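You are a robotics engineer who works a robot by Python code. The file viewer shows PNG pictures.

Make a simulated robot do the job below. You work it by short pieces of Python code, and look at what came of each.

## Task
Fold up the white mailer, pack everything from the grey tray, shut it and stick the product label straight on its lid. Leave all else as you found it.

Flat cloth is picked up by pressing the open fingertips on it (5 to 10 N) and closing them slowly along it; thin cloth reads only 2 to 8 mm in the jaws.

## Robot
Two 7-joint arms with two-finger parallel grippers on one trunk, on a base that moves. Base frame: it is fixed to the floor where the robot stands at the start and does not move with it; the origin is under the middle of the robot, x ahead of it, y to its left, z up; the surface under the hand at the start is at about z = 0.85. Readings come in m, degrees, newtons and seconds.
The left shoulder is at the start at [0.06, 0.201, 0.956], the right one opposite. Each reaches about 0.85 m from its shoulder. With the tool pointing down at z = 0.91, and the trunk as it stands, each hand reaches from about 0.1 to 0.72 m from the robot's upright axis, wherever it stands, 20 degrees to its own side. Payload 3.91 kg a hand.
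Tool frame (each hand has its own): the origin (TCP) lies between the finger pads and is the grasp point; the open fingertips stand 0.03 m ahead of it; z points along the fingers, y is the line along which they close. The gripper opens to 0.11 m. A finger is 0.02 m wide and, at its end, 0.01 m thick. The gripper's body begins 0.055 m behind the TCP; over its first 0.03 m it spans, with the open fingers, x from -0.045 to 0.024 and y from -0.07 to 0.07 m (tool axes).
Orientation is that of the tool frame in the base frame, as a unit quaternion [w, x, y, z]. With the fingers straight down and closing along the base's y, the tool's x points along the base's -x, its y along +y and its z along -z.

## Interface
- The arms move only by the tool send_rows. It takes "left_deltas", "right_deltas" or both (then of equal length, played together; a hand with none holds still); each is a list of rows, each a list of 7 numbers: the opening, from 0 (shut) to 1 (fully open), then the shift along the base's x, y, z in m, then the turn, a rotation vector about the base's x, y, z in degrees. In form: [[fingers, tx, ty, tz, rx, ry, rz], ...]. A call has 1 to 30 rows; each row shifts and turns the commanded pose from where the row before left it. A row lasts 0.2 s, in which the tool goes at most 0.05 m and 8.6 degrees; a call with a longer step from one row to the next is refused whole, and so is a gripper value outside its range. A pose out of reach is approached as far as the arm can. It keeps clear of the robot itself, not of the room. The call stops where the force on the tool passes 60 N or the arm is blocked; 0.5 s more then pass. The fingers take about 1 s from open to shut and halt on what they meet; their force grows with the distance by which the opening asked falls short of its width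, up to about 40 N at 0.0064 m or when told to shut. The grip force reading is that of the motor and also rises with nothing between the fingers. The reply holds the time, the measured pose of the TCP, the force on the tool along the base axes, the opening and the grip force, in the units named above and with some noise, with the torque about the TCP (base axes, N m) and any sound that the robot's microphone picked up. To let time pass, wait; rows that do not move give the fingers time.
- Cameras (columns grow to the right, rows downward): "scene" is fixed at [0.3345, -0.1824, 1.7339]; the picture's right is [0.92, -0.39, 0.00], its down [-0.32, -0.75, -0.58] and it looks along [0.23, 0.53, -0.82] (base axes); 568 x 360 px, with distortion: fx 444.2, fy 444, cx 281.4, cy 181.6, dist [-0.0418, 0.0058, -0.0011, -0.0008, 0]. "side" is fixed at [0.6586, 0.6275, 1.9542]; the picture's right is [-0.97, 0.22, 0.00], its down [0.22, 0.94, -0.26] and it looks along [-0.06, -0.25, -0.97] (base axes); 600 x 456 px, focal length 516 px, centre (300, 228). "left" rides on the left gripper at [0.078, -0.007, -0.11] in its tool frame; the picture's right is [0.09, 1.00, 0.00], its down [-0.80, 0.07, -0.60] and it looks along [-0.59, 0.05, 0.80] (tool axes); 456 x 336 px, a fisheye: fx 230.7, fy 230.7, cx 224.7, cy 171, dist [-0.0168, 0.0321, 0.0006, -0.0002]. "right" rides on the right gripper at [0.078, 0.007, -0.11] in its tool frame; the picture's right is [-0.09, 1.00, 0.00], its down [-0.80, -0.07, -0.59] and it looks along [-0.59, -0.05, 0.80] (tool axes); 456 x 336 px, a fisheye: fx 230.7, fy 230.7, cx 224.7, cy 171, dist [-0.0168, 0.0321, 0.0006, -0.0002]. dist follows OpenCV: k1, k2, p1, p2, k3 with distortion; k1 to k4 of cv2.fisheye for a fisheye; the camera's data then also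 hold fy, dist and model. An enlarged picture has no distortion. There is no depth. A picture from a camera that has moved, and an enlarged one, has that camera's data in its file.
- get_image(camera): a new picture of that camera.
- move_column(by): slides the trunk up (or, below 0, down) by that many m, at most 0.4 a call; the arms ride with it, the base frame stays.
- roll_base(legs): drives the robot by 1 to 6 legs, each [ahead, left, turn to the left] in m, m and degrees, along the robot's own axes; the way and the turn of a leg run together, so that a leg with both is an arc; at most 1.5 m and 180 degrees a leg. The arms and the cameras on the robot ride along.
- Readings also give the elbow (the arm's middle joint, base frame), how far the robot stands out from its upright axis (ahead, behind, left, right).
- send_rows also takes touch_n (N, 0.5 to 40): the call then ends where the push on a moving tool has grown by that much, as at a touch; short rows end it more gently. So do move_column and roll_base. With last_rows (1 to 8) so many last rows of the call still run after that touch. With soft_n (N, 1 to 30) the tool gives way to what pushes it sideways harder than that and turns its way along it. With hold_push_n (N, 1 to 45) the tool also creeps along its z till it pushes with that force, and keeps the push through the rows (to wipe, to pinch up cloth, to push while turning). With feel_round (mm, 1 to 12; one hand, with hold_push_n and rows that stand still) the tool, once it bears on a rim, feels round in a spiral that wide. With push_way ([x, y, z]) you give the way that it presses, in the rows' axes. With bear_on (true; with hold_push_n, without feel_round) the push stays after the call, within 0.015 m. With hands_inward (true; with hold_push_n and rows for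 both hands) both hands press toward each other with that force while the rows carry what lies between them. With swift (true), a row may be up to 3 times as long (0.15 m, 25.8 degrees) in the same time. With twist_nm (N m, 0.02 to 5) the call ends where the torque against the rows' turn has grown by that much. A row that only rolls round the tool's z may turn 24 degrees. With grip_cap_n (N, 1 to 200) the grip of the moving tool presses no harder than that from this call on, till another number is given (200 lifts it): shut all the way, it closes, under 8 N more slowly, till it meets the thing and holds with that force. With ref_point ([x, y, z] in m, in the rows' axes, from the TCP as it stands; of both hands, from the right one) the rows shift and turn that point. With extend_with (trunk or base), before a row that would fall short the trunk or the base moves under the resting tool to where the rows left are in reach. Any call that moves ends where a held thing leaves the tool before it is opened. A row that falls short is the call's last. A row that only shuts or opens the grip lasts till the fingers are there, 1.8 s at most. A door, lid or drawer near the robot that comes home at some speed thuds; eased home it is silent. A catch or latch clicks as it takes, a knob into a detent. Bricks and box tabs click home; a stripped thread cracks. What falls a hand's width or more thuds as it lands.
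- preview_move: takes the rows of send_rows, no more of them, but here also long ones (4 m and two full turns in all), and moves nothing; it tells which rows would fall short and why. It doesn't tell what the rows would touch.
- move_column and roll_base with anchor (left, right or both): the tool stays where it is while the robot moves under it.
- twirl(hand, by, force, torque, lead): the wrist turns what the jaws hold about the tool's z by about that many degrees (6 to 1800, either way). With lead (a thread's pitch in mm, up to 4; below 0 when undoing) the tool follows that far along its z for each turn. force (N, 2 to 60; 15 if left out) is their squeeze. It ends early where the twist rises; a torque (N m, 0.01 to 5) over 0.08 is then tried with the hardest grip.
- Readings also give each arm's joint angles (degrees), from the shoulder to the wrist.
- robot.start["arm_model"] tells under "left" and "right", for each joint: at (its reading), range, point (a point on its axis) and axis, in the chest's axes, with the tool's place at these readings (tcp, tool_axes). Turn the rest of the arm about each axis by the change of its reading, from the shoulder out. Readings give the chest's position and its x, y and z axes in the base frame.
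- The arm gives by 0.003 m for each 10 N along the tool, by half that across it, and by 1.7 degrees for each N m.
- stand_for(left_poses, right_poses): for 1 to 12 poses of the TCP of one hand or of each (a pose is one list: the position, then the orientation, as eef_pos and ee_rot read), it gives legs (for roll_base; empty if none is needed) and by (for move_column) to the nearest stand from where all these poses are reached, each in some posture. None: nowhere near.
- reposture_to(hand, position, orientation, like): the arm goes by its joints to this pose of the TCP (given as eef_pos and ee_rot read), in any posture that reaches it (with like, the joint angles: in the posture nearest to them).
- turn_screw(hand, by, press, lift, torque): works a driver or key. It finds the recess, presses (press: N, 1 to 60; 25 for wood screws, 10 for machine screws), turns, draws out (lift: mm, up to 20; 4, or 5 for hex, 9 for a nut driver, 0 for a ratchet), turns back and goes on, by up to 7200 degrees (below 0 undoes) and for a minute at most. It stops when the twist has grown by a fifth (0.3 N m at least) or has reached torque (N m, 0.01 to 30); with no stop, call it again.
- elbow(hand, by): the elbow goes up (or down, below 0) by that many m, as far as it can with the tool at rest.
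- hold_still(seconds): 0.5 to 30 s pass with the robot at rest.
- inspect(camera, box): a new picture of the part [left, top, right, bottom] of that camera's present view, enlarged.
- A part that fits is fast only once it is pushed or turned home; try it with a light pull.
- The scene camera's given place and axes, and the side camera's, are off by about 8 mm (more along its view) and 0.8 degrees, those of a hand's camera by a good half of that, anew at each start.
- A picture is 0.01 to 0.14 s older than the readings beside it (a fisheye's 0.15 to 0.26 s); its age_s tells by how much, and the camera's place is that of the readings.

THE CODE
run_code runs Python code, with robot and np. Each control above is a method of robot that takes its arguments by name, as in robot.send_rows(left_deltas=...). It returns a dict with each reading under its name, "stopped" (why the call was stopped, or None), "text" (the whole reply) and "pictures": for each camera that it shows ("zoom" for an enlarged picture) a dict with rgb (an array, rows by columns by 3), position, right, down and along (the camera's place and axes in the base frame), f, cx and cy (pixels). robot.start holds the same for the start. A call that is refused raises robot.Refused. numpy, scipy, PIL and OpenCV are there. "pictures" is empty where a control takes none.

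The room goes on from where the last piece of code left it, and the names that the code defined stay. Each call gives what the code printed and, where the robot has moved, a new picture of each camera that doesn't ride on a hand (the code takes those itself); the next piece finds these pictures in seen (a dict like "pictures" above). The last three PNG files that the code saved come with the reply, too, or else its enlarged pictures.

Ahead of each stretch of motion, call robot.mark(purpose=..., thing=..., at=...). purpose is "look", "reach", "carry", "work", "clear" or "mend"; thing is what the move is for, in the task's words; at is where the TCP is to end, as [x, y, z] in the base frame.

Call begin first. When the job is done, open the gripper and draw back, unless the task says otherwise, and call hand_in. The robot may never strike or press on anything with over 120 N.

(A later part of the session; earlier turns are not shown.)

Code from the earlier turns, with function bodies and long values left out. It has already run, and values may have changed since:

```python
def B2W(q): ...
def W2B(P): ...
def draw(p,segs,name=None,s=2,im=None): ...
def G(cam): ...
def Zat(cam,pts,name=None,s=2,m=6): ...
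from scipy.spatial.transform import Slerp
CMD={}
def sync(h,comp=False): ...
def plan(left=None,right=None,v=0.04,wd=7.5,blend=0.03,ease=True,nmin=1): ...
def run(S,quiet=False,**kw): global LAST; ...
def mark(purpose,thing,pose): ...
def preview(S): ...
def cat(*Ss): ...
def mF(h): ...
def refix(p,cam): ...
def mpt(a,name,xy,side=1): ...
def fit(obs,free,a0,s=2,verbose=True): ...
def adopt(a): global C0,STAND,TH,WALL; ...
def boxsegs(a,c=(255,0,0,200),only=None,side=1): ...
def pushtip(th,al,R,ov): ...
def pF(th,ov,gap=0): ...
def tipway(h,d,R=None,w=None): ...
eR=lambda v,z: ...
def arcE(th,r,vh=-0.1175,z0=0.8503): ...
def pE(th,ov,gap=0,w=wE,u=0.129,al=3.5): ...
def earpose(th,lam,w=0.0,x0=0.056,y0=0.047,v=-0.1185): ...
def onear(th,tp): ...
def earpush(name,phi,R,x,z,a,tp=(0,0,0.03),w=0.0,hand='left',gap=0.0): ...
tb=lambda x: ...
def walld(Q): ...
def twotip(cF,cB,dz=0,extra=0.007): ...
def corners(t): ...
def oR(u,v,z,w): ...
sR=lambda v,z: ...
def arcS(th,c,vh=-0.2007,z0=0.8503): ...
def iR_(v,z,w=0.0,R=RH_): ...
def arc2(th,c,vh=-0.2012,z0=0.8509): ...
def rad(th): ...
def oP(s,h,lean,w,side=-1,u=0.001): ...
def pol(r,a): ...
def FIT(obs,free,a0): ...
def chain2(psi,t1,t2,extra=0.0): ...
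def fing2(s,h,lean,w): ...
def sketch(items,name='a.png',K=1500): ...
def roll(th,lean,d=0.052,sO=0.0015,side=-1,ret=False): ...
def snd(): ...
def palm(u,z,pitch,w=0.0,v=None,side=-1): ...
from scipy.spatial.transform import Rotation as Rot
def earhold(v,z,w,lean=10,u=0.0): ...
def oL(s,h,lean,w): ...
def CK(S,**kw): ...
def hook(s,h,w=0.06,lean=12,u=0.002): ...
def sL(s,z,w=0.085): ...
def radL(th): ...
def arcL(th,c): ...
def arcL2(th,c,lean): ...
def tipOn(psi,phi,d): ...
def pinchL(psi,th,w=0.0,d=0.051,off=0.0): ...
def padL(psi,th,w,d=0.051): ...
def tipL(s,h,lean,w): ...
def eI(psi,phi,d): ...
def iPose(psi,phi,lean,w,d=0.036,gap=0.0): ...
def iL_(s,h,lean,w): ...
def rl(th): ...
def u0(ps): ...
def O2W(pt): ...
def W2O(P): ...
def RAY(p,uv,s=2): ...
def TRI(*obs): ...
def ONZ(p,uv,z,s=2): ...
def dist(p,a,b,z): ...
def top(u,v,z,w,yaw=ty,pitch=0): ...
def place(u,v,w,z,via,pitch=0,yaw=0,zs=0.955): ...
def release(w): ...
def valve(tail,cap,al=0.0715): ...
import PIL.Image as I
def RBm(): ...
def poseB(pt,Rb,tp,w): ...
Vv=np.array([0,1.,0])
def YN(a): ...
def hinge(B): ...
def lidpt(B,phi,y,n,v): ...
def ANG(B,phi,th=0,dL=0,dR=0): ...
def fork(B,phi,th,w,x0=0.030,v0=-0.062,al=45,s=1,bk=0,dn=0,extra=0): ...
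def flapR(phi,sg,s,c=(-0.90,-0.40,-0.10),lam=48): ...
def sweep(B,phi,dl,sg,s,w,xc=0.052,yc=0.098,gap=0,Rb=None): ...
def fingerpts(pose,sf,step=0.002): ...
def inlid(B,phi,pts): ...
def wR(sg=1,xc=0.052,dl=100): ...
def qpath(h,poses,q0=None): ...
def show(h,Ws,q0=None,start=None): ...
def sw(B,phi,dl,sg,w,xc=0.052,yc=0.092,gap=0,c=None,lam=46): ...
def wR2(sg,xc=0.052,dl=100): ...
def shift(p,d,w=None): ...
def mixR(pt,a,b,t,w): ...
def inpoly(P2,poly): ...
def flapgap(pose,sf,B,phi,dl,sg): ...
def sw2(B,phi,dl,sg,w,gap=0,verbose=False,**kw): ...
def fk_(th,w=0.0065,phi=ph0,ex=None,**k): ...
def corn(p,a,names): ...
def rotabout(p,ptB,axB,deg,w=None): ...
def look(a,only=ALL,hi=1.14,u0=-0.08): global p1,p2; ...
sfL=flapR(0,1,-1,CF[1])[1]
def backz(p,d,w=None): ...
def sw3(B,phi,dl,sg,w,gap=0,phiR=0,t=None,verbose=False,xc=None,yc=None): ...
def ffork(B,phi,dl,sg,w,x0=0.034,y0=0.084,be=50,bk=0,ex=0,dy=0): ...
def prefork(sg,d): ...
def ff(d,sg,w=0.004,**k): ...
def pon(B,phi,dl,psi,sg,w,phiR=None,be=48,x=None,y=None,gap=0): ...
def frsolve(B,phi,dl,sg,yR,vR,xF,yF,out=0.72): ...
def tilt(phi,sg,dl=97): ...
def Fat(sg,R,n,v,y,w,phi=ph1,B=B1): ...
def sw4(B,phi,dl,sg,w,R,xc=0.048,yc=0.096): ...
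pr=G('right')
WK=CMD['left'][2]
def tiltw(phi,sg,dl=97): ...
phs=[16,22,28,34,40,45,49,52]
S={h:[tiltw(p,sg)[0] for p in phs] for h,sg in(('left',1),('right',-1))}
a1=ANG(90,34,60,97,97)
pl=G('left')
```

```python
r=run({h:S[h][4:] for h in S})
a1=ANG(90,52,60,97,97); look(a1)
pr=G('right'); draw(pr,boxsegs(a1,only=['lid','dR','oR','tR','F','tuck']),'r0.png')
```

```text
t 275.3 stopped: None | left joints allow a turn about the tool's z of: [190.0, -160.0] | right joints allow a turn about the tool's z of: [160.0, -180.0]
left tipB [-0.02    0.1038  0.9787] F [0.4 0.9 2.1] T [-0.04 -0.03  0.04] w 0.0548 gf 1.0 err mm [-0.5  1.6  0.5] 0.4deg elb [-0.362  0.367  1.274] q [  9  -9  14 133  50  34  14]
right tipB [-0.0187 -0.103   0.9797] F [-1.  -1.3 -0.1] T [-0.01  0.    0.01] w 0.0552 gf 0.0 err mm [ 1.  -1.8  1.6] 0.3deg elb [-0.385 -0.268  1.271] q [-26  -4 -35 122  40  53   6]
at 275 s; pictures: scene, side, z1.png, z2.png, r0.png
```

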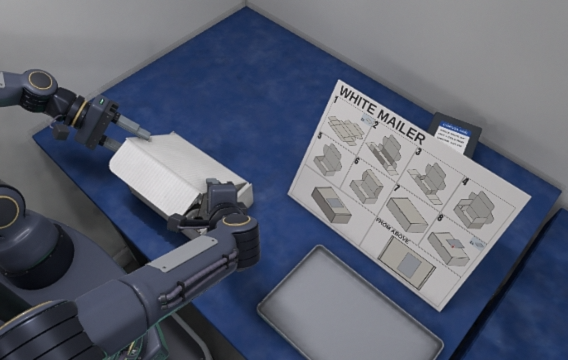

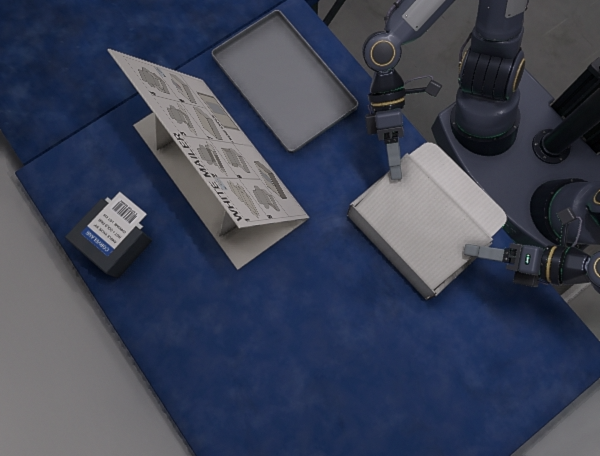

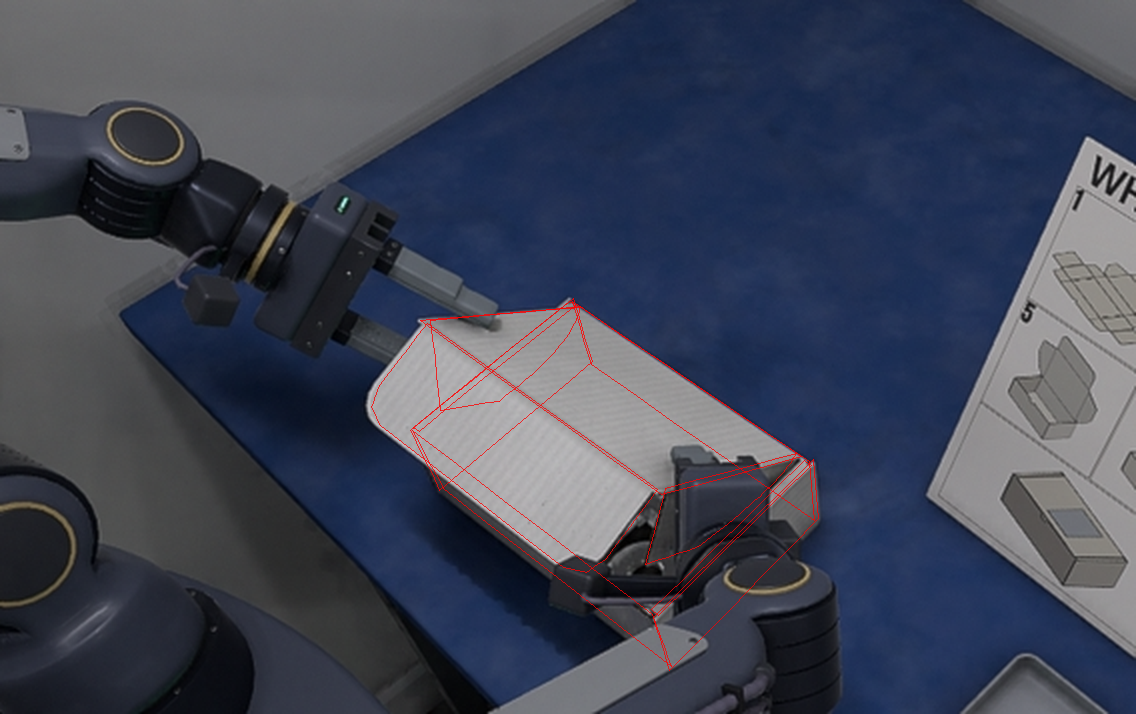

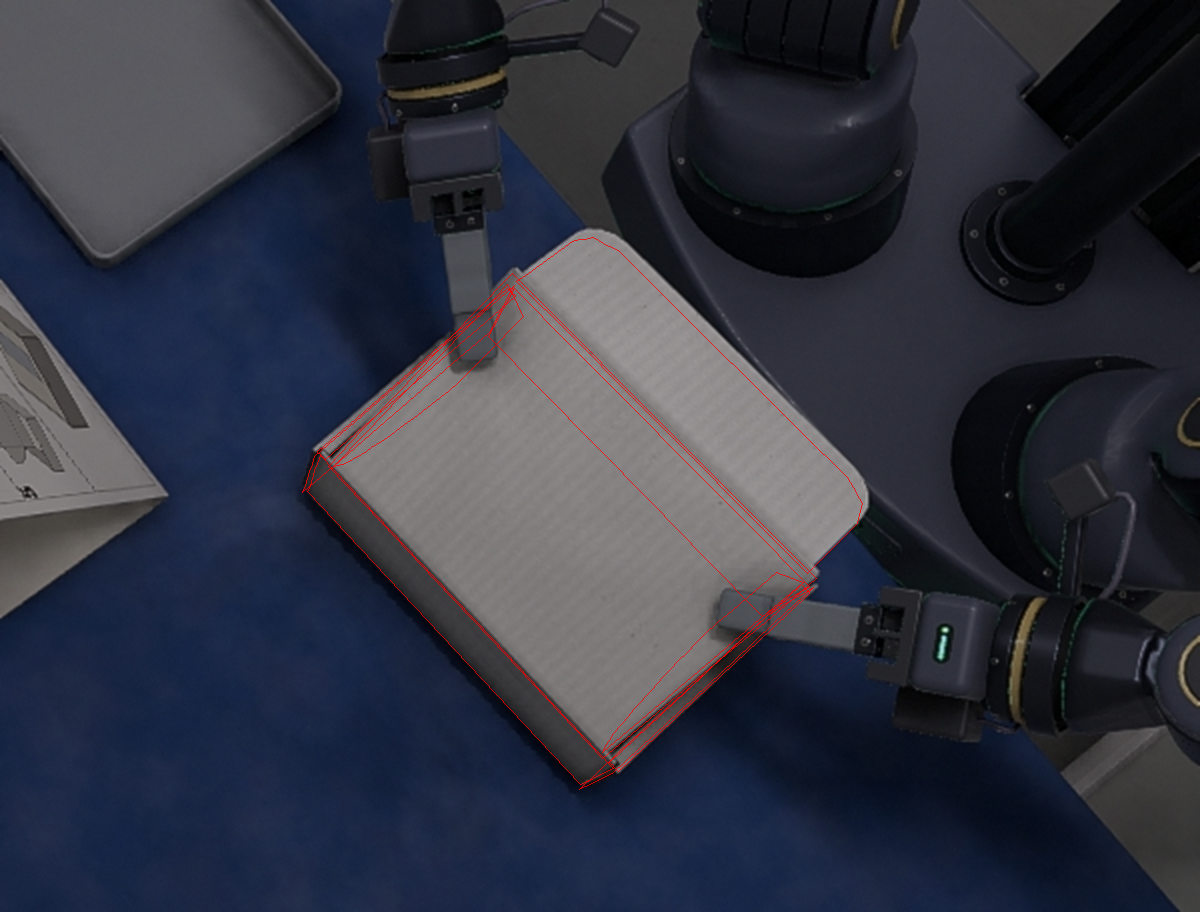

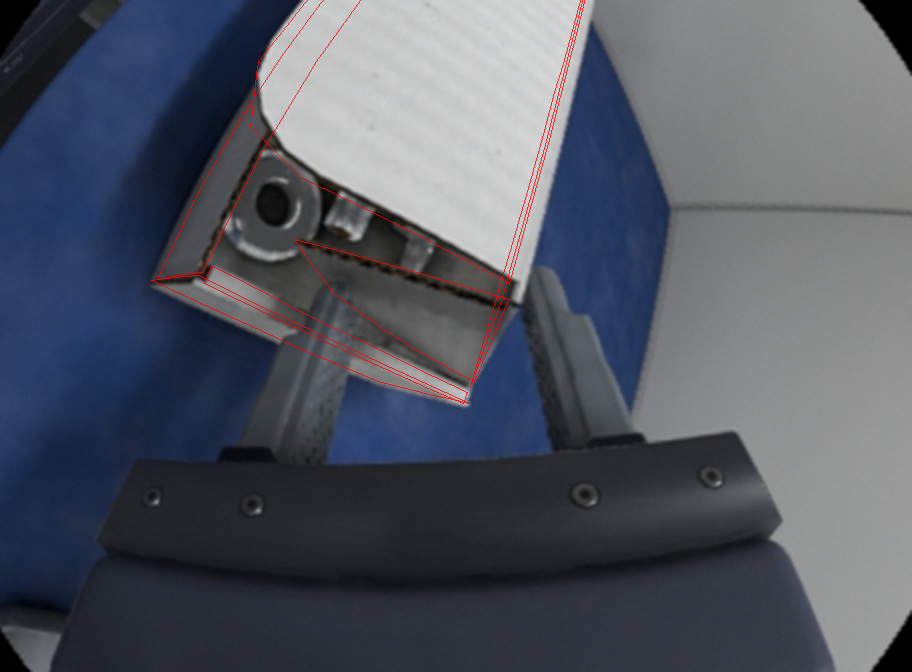

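```python
def toB(pose): return RBm().T@pose[1]
def onlid(phi,Rb,w,y=0.112,v=0.090,B=90,dn=0):
    Y,N=YN(phi); p=poseB(lidpt(B,phi,y,0,v),Rb,(0,-sfL*(w/2+0.005),0.03),w)
    q=inlid(B,phi,fingerpts(p,-sfL)); k=(q[:,0]<0.156)&(q[:,2]<0.1125)
    return shift(p,-(q[k,1].max()+0.0008-dn)*N)
def ontuck(phi,th,x,Rb,w=0.0,v=-0.028,gap=0,B=90):
    X,N=YN(phi+th); c=lidpt(B,phi,0.1548,0,0); p=poseB(c+x*X+v*Vv,Rb,(0,0,0.03),w)
    g=np.concatenate([fingerpts(p,1),fingerpts(p,-1)])-c; k=(g@X<0.0723)&(g@X>-0.002)&(abs(g[:,1])<0.1075)
    n=g[k]@N; i=np.argmax(n)
    return shift(p,-(n[i]+0.0008+gap)*N),float(g[k][i]@X)
cl=CMD['left']; crr=CMD['right']
cF=np.array([-0.62,0.78,0.07]); cF/=np.linalg.norm(cF); b=np.array([0.12,0.02,1.]); b-=cF*(b@cF); b/=np.linalg.norm(b)
yy=sfL*cF; zz=-b; RLf=np.stack([np.cross(yy,zz),yy,zz],1)
Sl=Slerp([0,1],Rot.from_matrix([toB(cl),RLf])); print('left turn',np.degrees(Rot.from_matrix(RLf@toB(cl).T).magnitude()))
ts=[0.05,0.15,0.27,0.39,0.51,0.63,0.75,0.87,0.96,1]
SL=[onlid(52,Sl(t).as_matrix(),WK,y=0.110+0.006*t,v=0.091-0.003*t) for t in ts]
print(tb(cl))
for t,p in zip(ts,SL):
    q=fingerpts(p,sfL); print(t,tb(p),'F min v',round(q[:,1].min(),4),'min z',round(q[:,2].min(),4))
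Rp=Rot.from_rotvec(np.radians([0,-8,0])).as_matrix()@toB(crr)
print('b right',np.round(-Rp[:,2],2))
pre,xx=ontuck(52,59,0.054,Rp,gap=0.010); print(tb(pre),xx)
WRr=[shift(crr,(0.002,-0.018,0.008)),shift((crr[0],pre[1],0.03),(-0.03,-0.03,0.04)),shift(pre,(0.002,-0.075,0.028),0.004),shift(pre,(0,-0.02,0.008),0.0),pre]
SR=plan(right=WRr,v=0.03,blend=0.012,nmin=len(SL))['right']; print(len(SR))
n=max(len(SL),len(SR)); SL=SL+[SL[-1]]*(n-len(SL))
S={'left':SL,'right':SR}
print(CK(S,ang=ANG(90,52,59,88,88)))
print(CK({'right':SR[2:]},ang=ANG(90,52,59,88,88)))
print(preview(S))
```

```text
left turn 57.77455581794348
[-0.0196  0.1022  0.9782]
0.05 [-0.0206  0.1032  0.979 ] F min v 0.1076 min z 0.9486
0.15 [-0.022   0.1052  0.9814] F min v 0.1115 min z 0.9535
0.27 [-0.0236  0.1074  0.9846] F min v 0.1157 min z 0.9601
0.39 [-0.025   0.1092  0.988 ] F min v 0.1194 min z 0.9673
0.51 [-0.0262  0.1108  0.9916] F min v 0.1225 min z 0.9749
0.63 [-0.0271  0.112   0.9954] F min v 0.1251 min z 0.983
0.75 [-0.0279  0.1128  0.9993] F min v 0.1269 min z 0.9913
0.87 [-0.0284  0.1133  1.0033] F min v 0.1281 min z 0.9999
0.96 [-0.0286  0.1134  1.0063] F min v 0.1285 min z 1.006
1 [-0.0286  0.1133  1.0076] F min v 0.1268 min z 1.0085
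b right [-0.46 -0.72  0.52]
[-0.101  -0.028   1.0247] 0.05406174169456655
11
11 rows {'left -ikerr': (-0.0001, 2), 'left jmargin': (21.1707, (0, 4)), 'left wall': (0.072, 6), 'left stand': (0.3328, 7), 'left table': (0.0986, 0), 'left lid': (0.0013, 2), 'left dL': (0.0002, 0), 'right -ikerr': (-0.0001, 0), 'right jmargin': (15.1923, (10, 4)), 'right wall': (0.5099, 10), 'right stand': (0.2071, 0), 'right table': (0.1009, 0), 'right lid': (0.0054, 0), 'right dR': (0.0022, 0), 'hand-hand': (0.1146, 10), 'arm-arm': (0.2783, 10), 'right tuck': (0.0098, 2)}
{'left': array([ -3,  19,  38,  93, -21,  91,  88]), 'right': array([-24, -26,  -9, 137,  33,  39,  27])}
9 rows {'right -ikerr': (-0.0001, 0), 'right jmargin': (15.1923, (8, 4)), 'right wall': (0.5099, 8), 'right stand': (0.2336, 0), 'right table': (0.1358, 0), 'right lid': (0.0062, 0), 'right tuck': (0.0098, 0), 'right dR': (0.0085, 0), 'hand-hand': (0.1418, 8), 'arm-arm': (0.2928, 8)}
{'right': array([-24, -26,  -9, 137,  33,  39,  27])}
preview: every row is in reach
None
at 275 s; pictures: scene, side
```

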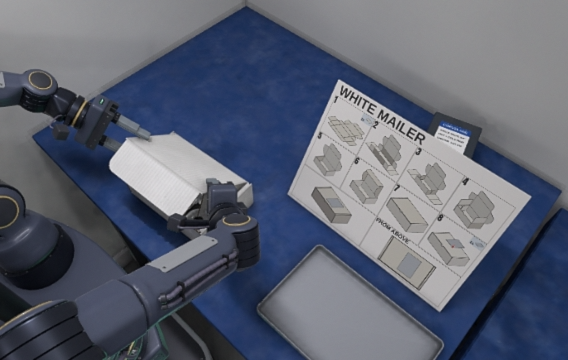

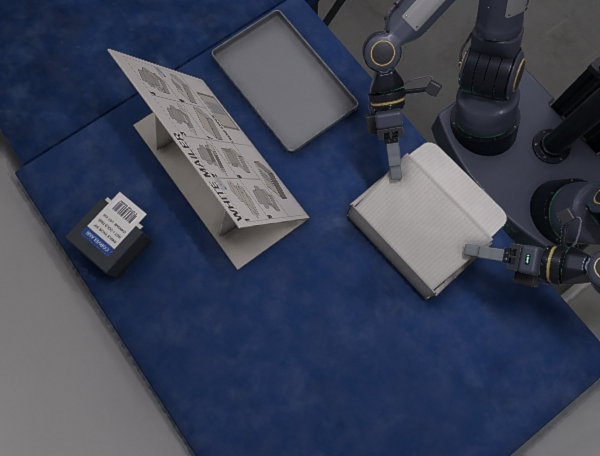

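```python
mark('reach','mailer lid: tuck flap',pre)
r=run(S); sync('right')
a1=ANG(90,52,59,88,88); look(a1)
pr=G('right'); draw(pr,boxsegs(a1,only=['lid','F','tuck']),'r0.png')
```

```text
t 277.9 stopped: None | left joints allow a turn about the tool's z of: [290.0, -90.0] | right joints allow a turn about the tool's z of: [170.0, -300.0]
left tipB [-0.0297  0.1139  1.0076] F [1.3 2.2 1.4] T [-0.02 -0.08  0.04] w 0.0547 gf 0.0 err mm [-1.3  0.5  0. ] 0.5deg elb [-0.2    0.355  1.26 ] q [ -2  19  39  93 -21  90  88]
right tipB [-0.1015 -0.0302  1.0229] F [ 0.1 -0.5  0.4] T [0.01 0.   0.01] w 0.0002 gf 31.3 err mm [-0.5 -2.2 -1.9] 0.3deg elb [-0.498 -0.297  1.22 ] q [-24 -27 -10 137  32  40  27]
at 278 s; pictures: scene, side, z1.png, z2.png, r0.png
```

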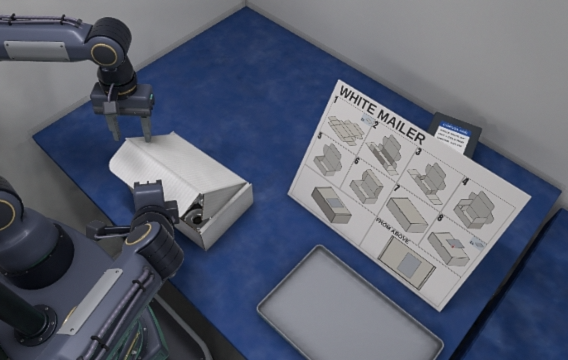

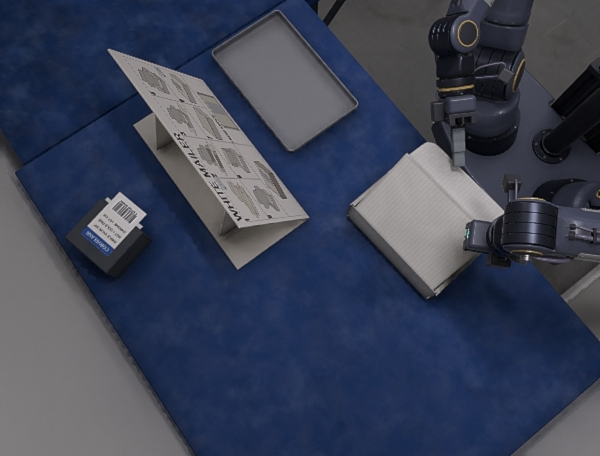

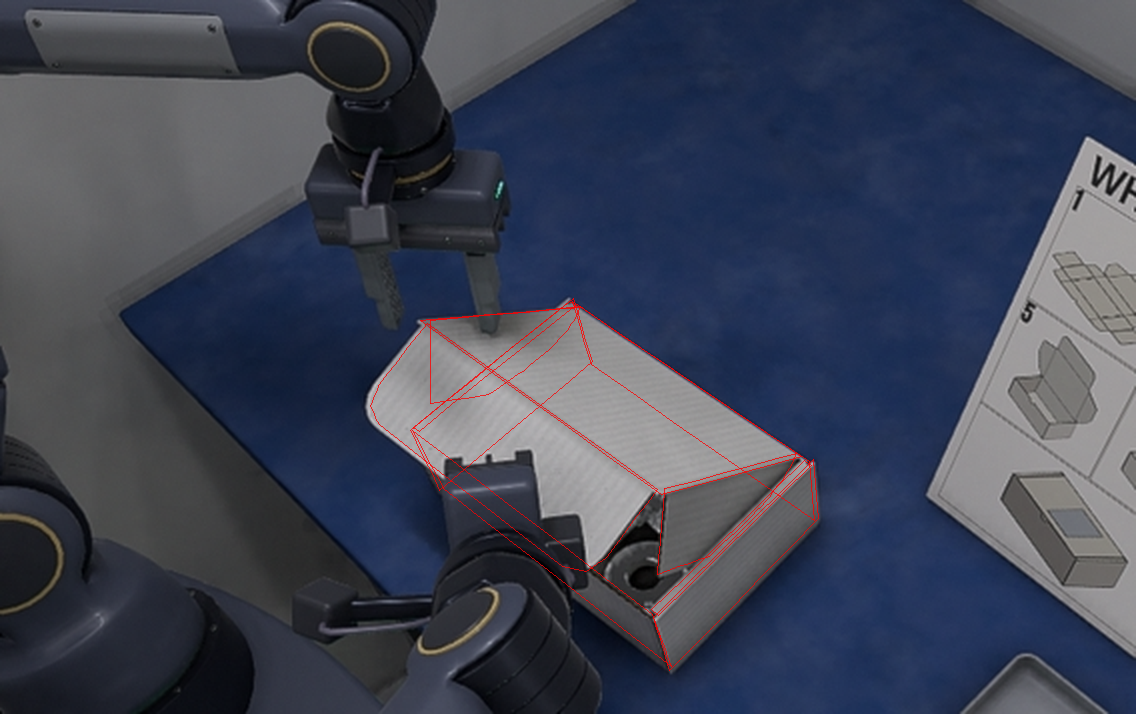

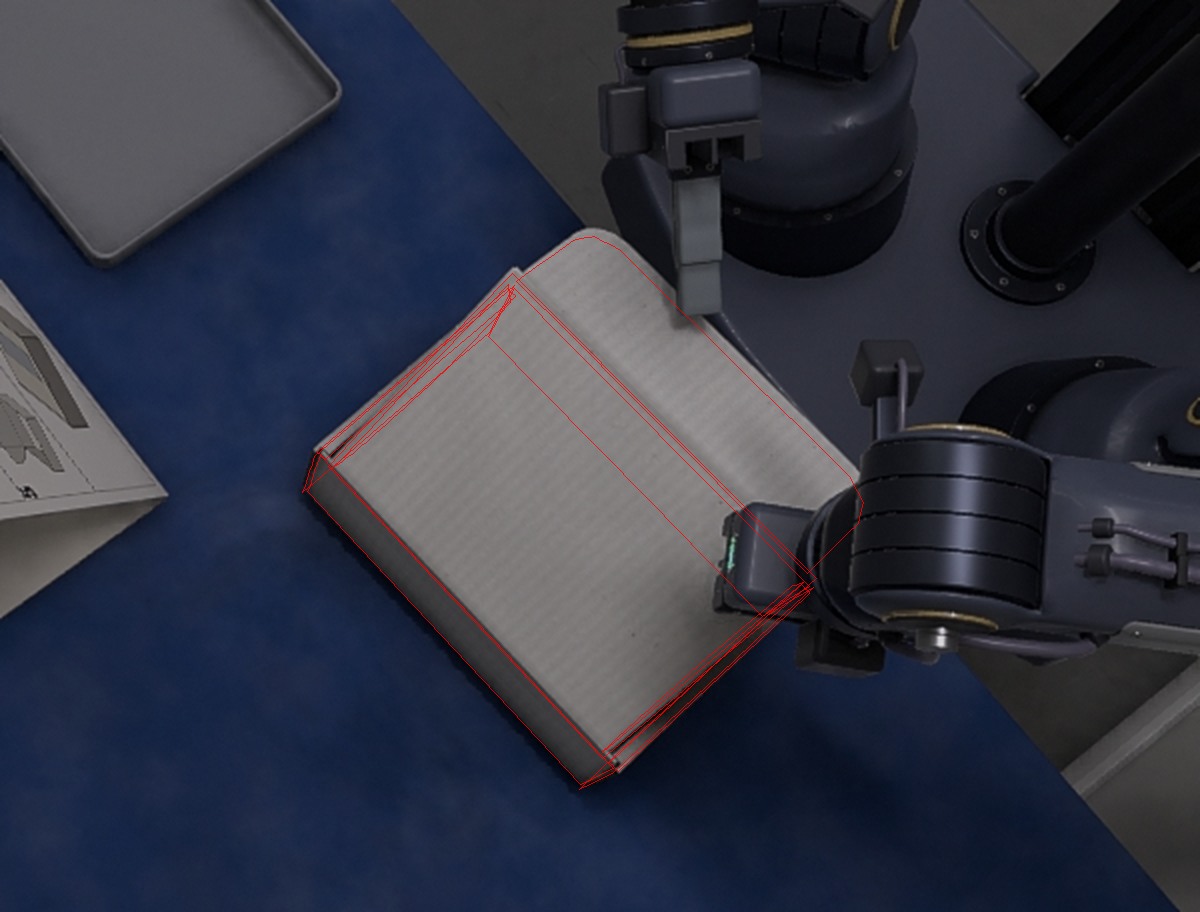

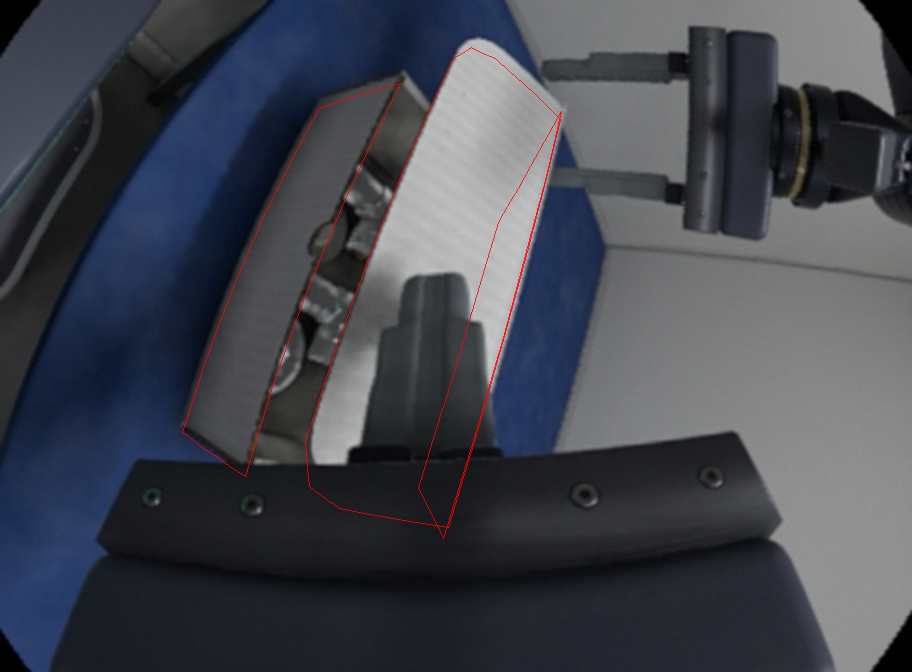

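```python
sch=[(52,60,.054),(52,70,.054),(52.5,81,.054),(53.5,92,.054),(55,101,.053),(57,106,.052),(58,107,.051),(60.5,107,.049),(63,107,.046),(65.5,106.5,.042),(68,105,.037),(70,103.5,.033)]
SR=[];SL=[]
for ph,th,x in sch:
    p,xc=ontuck(ph,th,x,Rp)
    p,xc2=ontuck(ph,th,x+(x-xc),Rp); SR.append(p); SL.append(onlid(ph,RLf,WK,y=0.116,v=0.088))
    g=np.concatenate([fingerpts(p,1),fingerpts(p,-1)]); tip=lidpt(90,ph,0.1548,0,0)+0.0723*YN(ph+th)[0]
    print(ph,th,round(xc2,3),tb(p),'low z',round(g[:,2].min(),4),'tuck tip',np.round(tip[[0,2]],4))
S={'left':SL,'right':SR}
print(CK(S,ang=lambda i:ANG(90,sch[i][0],sch[i][1],88,88)))
print(preview(S))
```

```text
52 60 0.054 [-0.0971 -0.028   1.0145] low z 1.0047 tuck tip [-0.11    0.9971]
52 70 0.054 [-0.0929 -0.028   1.0061] low z 0.9963 tuck tip [-0.1043  0.9859]
52.5 81 0.054 [-0.0872 -0.028   0.9964] low z 0.9865 tuck tip [-0.0963  0.9734]
53.5 92 0.054 [-0.0804 -0.028   0.9868] low z 0.9769 tuck tip [-0.0864  0.9614]
55 101 0.053 [-0.0821 -0.028   0.9626] low z 0.9528 tuck tip [-0.0772  0.9516]
57 106 0.052 [-0.0788 -0.028   0.9567] low z 0.9469 tuck tip [-0.072   0.9441]
58 107 0.051 [-0.0783 -0.028   0.9549] low z 0.945 tuck tip [-0.071   0.9411]
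60.5 107 0.049 [-0.0791 -0.028   0.9504] low z 0.9406 tuck tip [-0.0714  0.9345]
63 107 0.046 [-0.0797 -0.028   0.947 ] low z 0.9372 tuck tip [-0.0715  0.928 ]
65.5 106.5 0.042 [-0.0805 -0.028   0.9446] low z 0.9348 tuck tip [-0.0719  0.9215]
68 105 0.037 [-0.0818 -0.028   0.9432] low z 0.9334 tuck tip [-0.0733  0.9151]
70 103.5 0.033 [-0.083  -0.028   0.9421] low z 0.9323 tuck tip [-0.0746  0.91  ]
12 rows {'left -ikerr': (-0.0, 11), 'left jmargin': (24.0586, (0, 6)), 'left wall': (0.0793, 11), 'left stand': (0.3317, 11), 'left table': (0.1202, 11), 'left lid': (0.0024, 11), 'right -ikerr': (-0.0001, 4), 'right jmargin': (7.134, (11, 4)), 'right wall': (0.5077, 6), 'right stand': (0.2741, 9), 'right table': (0.0823, 11), 'right tuck': (0.0012, 5), 'hand-hand': (0.1119, 11), 'arm-arm': (0.2743, 11), 'right F': (0.0035, 11)}
{'left': array([ -1,  18,  39, 101, -21,  84,  90]), 'right': array([-36, -13, -33, 145,  56,  29, -10])}
preview: every row is in reach
None
at 278 s; pictures: scene, side
```

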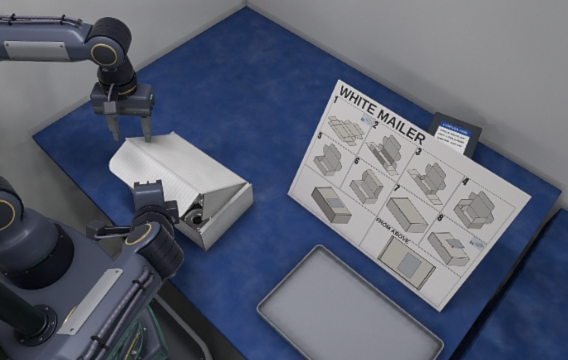

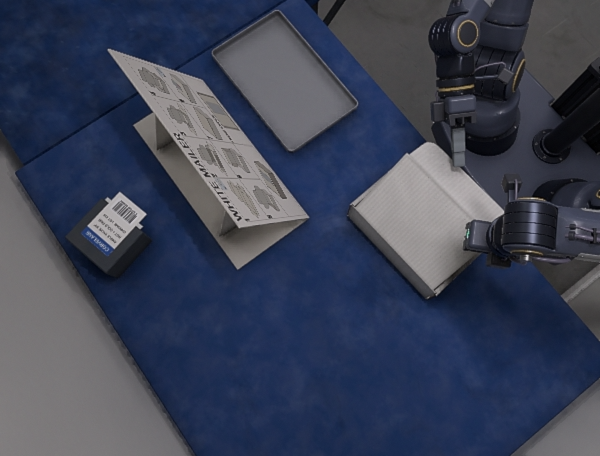

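```python
sch=[(52,60,.047),(52,70,.048),(52.5,81,.050),(53.5,92,.053),(55,101,.056),(57,106,.058),(58,107,.058),(60.5,107,.056),(63,107,.053),(65.5,106.5,.048),(68,105,.042),(70,103.5,.037)]
SR=[];SL=[]
for ph,th,x in sch:
    p,xc=ontuck(ph,th,x,Rp); SR.append(p); SL.append(onlid(ph,RLf,WK,y=0.116,v=0.088))
    g=np.concatenate([fingerpts(p,1),fingerpts(p,-1)]); print(ph,th,round(xc,3),tb(p),round(g[:,2].min(),4))
S={'left':SL,'right':SR}
mark('work','mailer lid: tuck flap',SR[-1])
r=run({h:S[h][:7] for h in S})
a1=ANG(90,58,107,88,88); look(a1,hi=1.05)
pr=G('right'); draw(pr,boxsegs(a1,only=['lid','F','tuck']),'r0.png')
```

```text
52 60 0.047 [-0.0908 -0.028   1.0171] 1.0072
52 70 0.05 [-0.0896 -0.028   1.0082] 0.9984
52.5 81 0.054 [-0.0873 -0.028   0.9963] 0.9865
53.5 92 0.059 [-0.0832 -0.028   0.9826] 0.9728
55 101 0.045 [-0.0787 -0.028   0.9702] 0.9603
57 106 0.048 [-0.0776 -0.028   0.9607] 0.9509
58 107 0.048 [-0.0775 -0.028   0.9576] 0.9478
60.5 107 0.047 [-0.0786 -0.028   0.9528] 0.943
63 107 0.044 [-0.0794 -0.028   0.949 ] 0.9391
65.5 106.5 0.039 [-0.0801 -0.028   0.9472] 0.9374
68 105 0.034 [-0.0814 -0.028   0.9466] 0.9368
70 103.5 0.029 [-0.0825 -0.028   0.9464] 0.9366
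t 279.6 stopped: None | left joints allow a turn about the tool's z of: [290.0, -90.0] | right joints allow a turn about the tool's z of: [180.0, -290.0]
left tipB [-0.0374  0.1148  0.997 ] F [-0.4 -0.8 -0.2] T [ 0.01 -0.    0.03] w 0.0543 gf 0.1 err mm [-0.9  1.4 -0.1] 0.4deg elb [-0.205  0.356  1.262] q [ -2  18  39  96 -21  88  89]
right tipB [-0.0786 -0.0269  0.9582] F [-2.6  0.4  2.6] T [ 0.07 -0.05  0.09] w 0.0002 gf 31.1 err mm [-1.1  1.1  0.5] 0.4deg elb [-0.433 -0.295  1.25 ] q [-34 -15 -28 143  50  30  -3]
at 280 s; pictures: scene, side, z1.png, z2.png, r0.png
```

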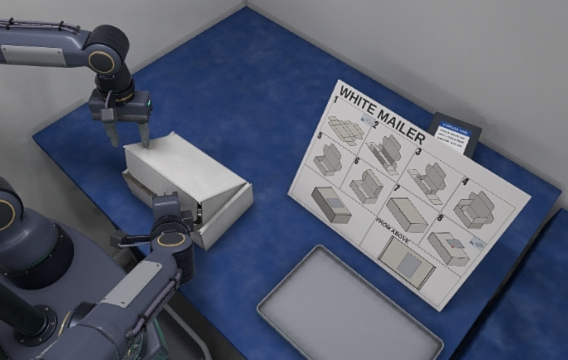

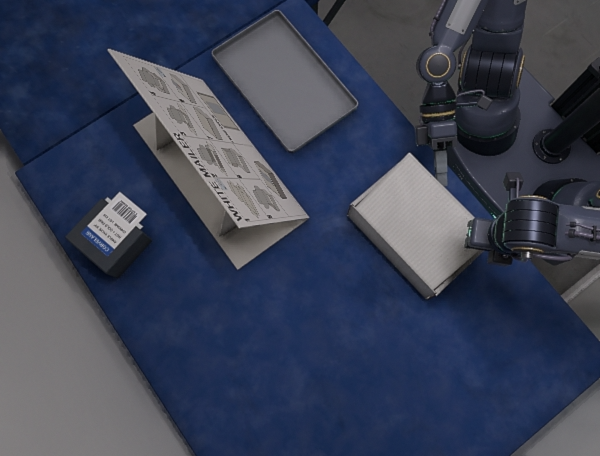

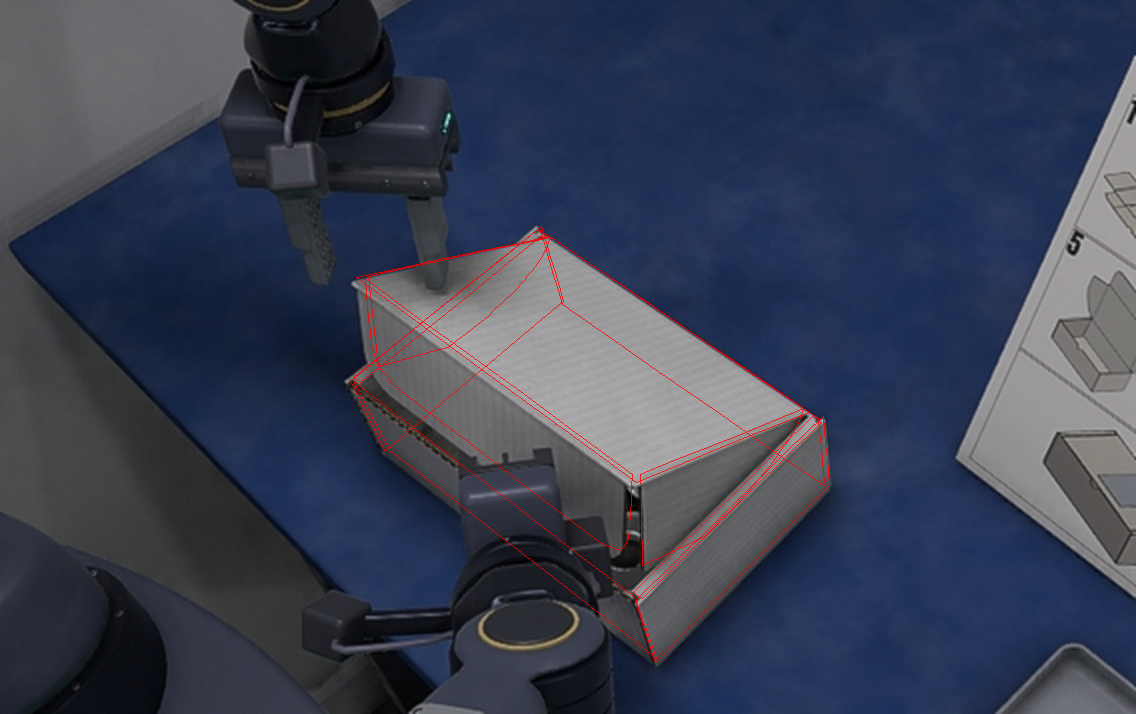

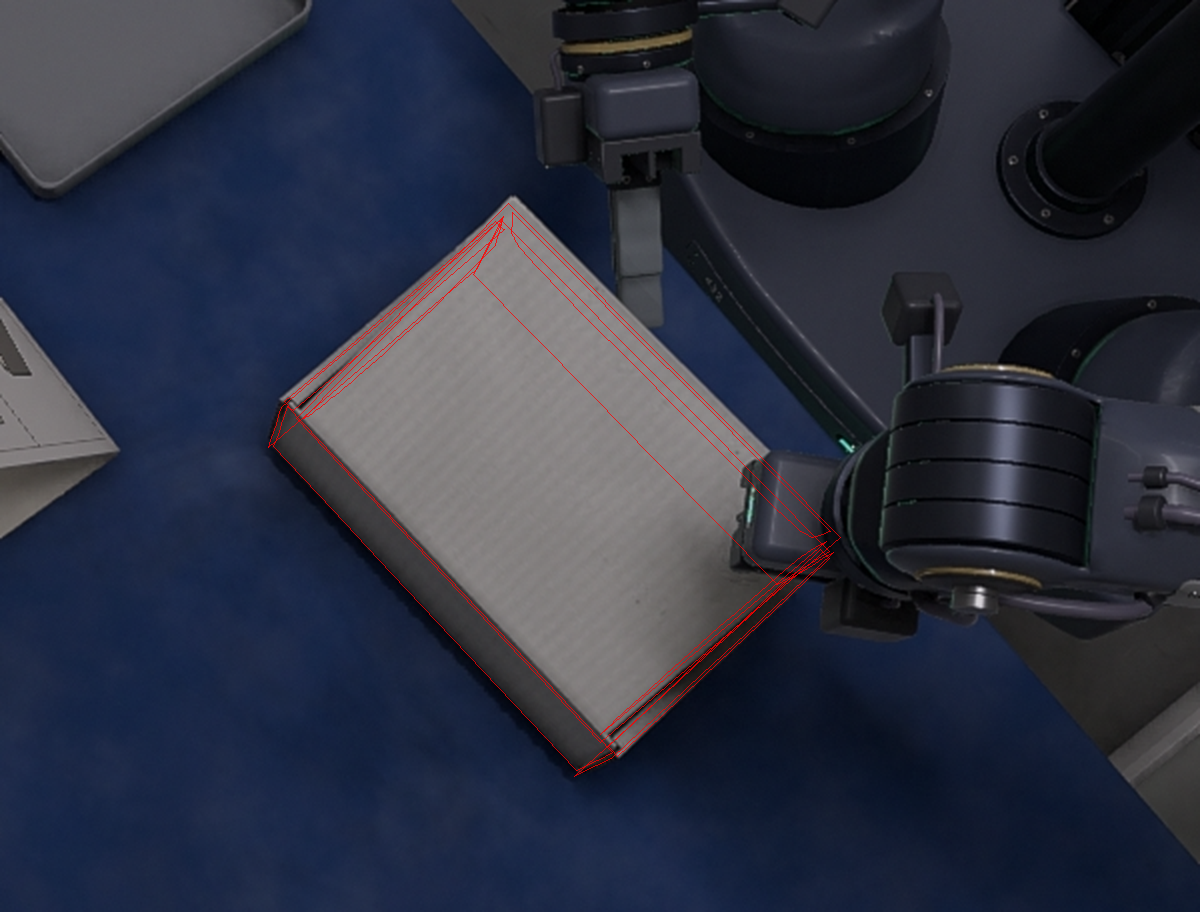

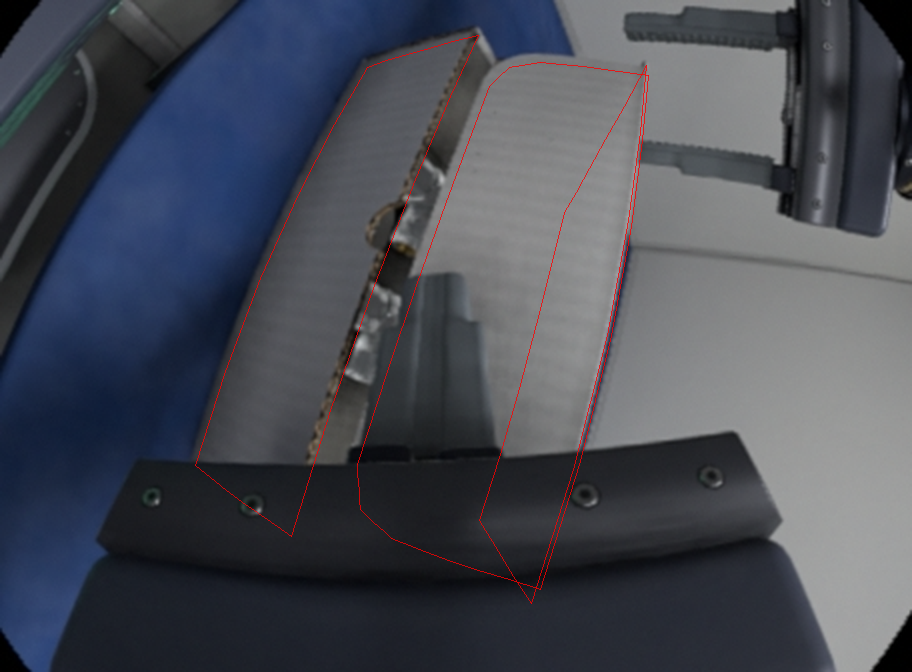

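```python
pz=Zat('scene',[B2W((u,v,z)) for u in(-0.085,-0.05) for v in(0.03,0.125) for z in(0.92,1.01)],'z1.png')
pr=G('right'); I.fromarray(pr['rgb'][0:200,140:340]).resize((1000,1000),I.LANCZOS).save('r0.png')
pl=G('left'); draw(pl,boxsegs(a1,only=['lid','F','tuck'],side=-1),'l0.png')
```

```text
at 280 s; pictures: z1.png, r0.png, l0.png
```

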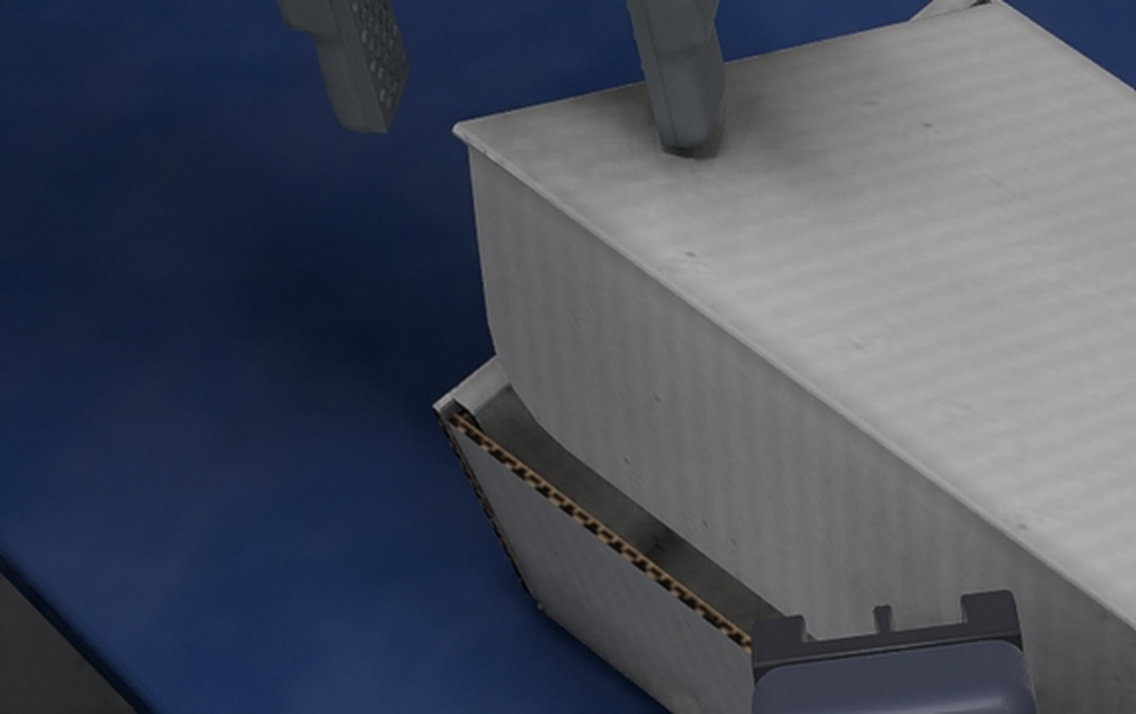

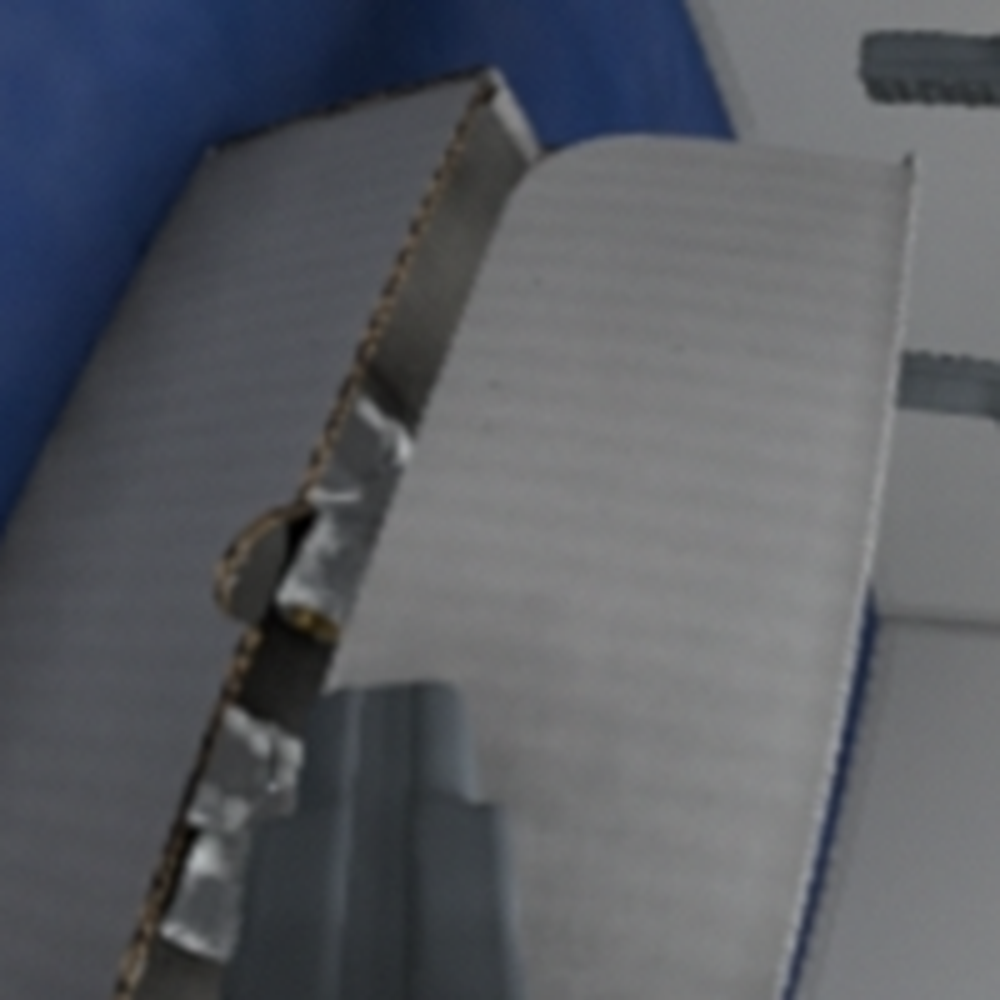

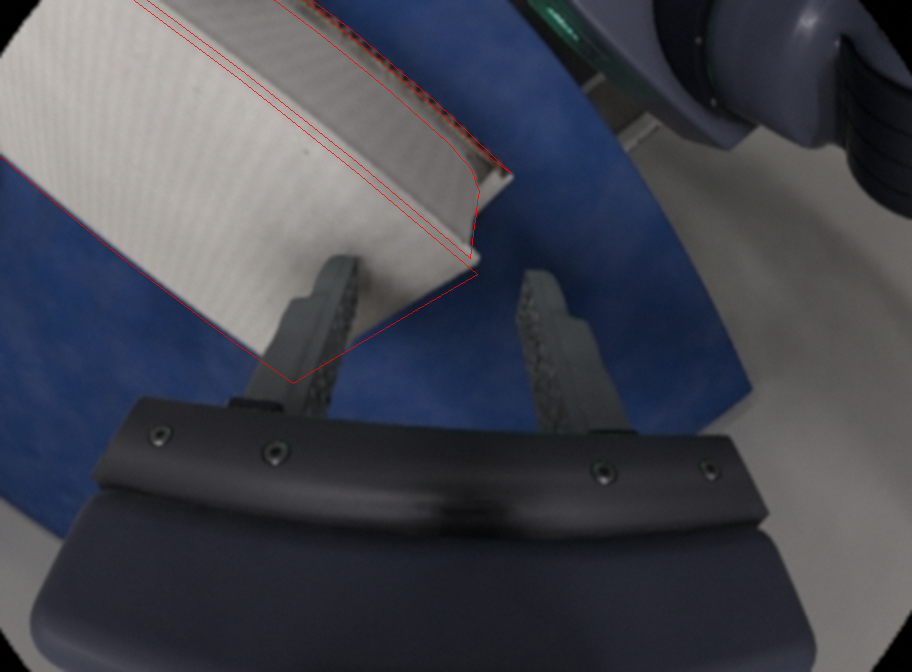

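```python
def ray2(p,uv):
    a=W2B(ONZ(p,uv,0.90)); b=W2B(ONZ(p,uv,0.96)); return a[[0,2]],(b-a)[[0,2]]
def inter(*L):
    M=[];y=[]
    for p,uv in L:
        a,d=ray2(p,uv); n=np.array([-d[1],d[0]])/np.linalg.norm(d); M.append(n); y.append(n@a)
    x=np.linalg.lstsq(np.array(M),np.array(y),rcond=None)[0]; return np.round(x,4),np.round(1000*(np.array(M)@x-y),1)
rc=lambda x,y:((x/5+140)*2,y/5*2)
print('tuck edge',inter((pz,(640,503)),(pr,rc(440,372)),(pl,(390,75))))
print('wall top',inter((pz,(640,560)),(pr,rc(372,342)),(pl,(400,75))))
for p,uv in ((pz,(640,503)),(pr,rc(440,372)),(pl,(390,75))): print([np.round(W2B(ONZ(p,uv,z))[0],4) for z in (0.93,0.935,0.94)])
for p,uv in ((pz,(640,560)),(pr,rc(372,342)),(pl,(400,75))): print([np.round(W2B(ONZ(p,uv,z))[0],4) for z in (0.929,)])
print('lid corner',W2B(TRI((pz,(454,128)),(pl,(480,258)),(pr,rc(910,158)))[0]))
```

```text
tuck edge (array([-0.0768,  0.9422]), array([ 0.9, -0.3, -0.6]))
wall top (array([-0.0808,  0.9281]), array([-0.7,  0.3,  0.5]))
[np.float64(-0.0722), np.float64(-0.0737), np.float64(-0.0752)]
[np.float64(-0.0633), np.float64(-0.0691), np.float64(-0.0748)]
[np.float64(-0.0775), np.float64(-0.0775), np.float64(-0.0775)]
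[np.float64(-0.0818)]
[np.float64(-0.0813)]
[np.float64(-0.0803)]
lid corner [-0.0563  0.1108  1.0091]
at 280 s; pictures: none, as the robot has not moved
```

```python
SR2=[shift(p,(du,0,0)) for p,du in zip(SR[7:],(0.002,0.0022,0.002,0.0015,0.001))]
r=run({'left':SL[7:],'right':SR2})
a1=ANG(90,70,103.5,88,88); look(a1,hi=1.05)
pr=G('right'); draw(pr,boxsegs(a1,only=['lid','F','tuck']),'r0.png')
```

```text
t 281.0 stopped: None | left joints allow a turn about the tool's z of: [300.0, -90.0] | right joints allow a turn about the tool's z of: [190.0, -290.0]
left tipB [-0.0481  0.1131  0.9758] F [ 1.4 -2.3  4.8] T [-0.19 -0.09  0.05] w 0.0548 gf 1.5 err mm [0.6 0.  2. ] 0.9deg elb [-0.211  0.359  1.261] q [ -1  17  39 101 -20  83  89]
right tipB [-0.0823 -0.0268  0.947 ] F [-1.8  0.2 -1.9] T [-0.07  0.05  0.05] w 0.0002 gf 31.0 err mm [-0.8  1.1  0.6] 0.3deg elb [-0.426 -0.295  1.249] q [-35 -14 -30 144  54  29  -8]
at 281 s; pictures: scene, side, z1.png, z2.png, r0.png
```

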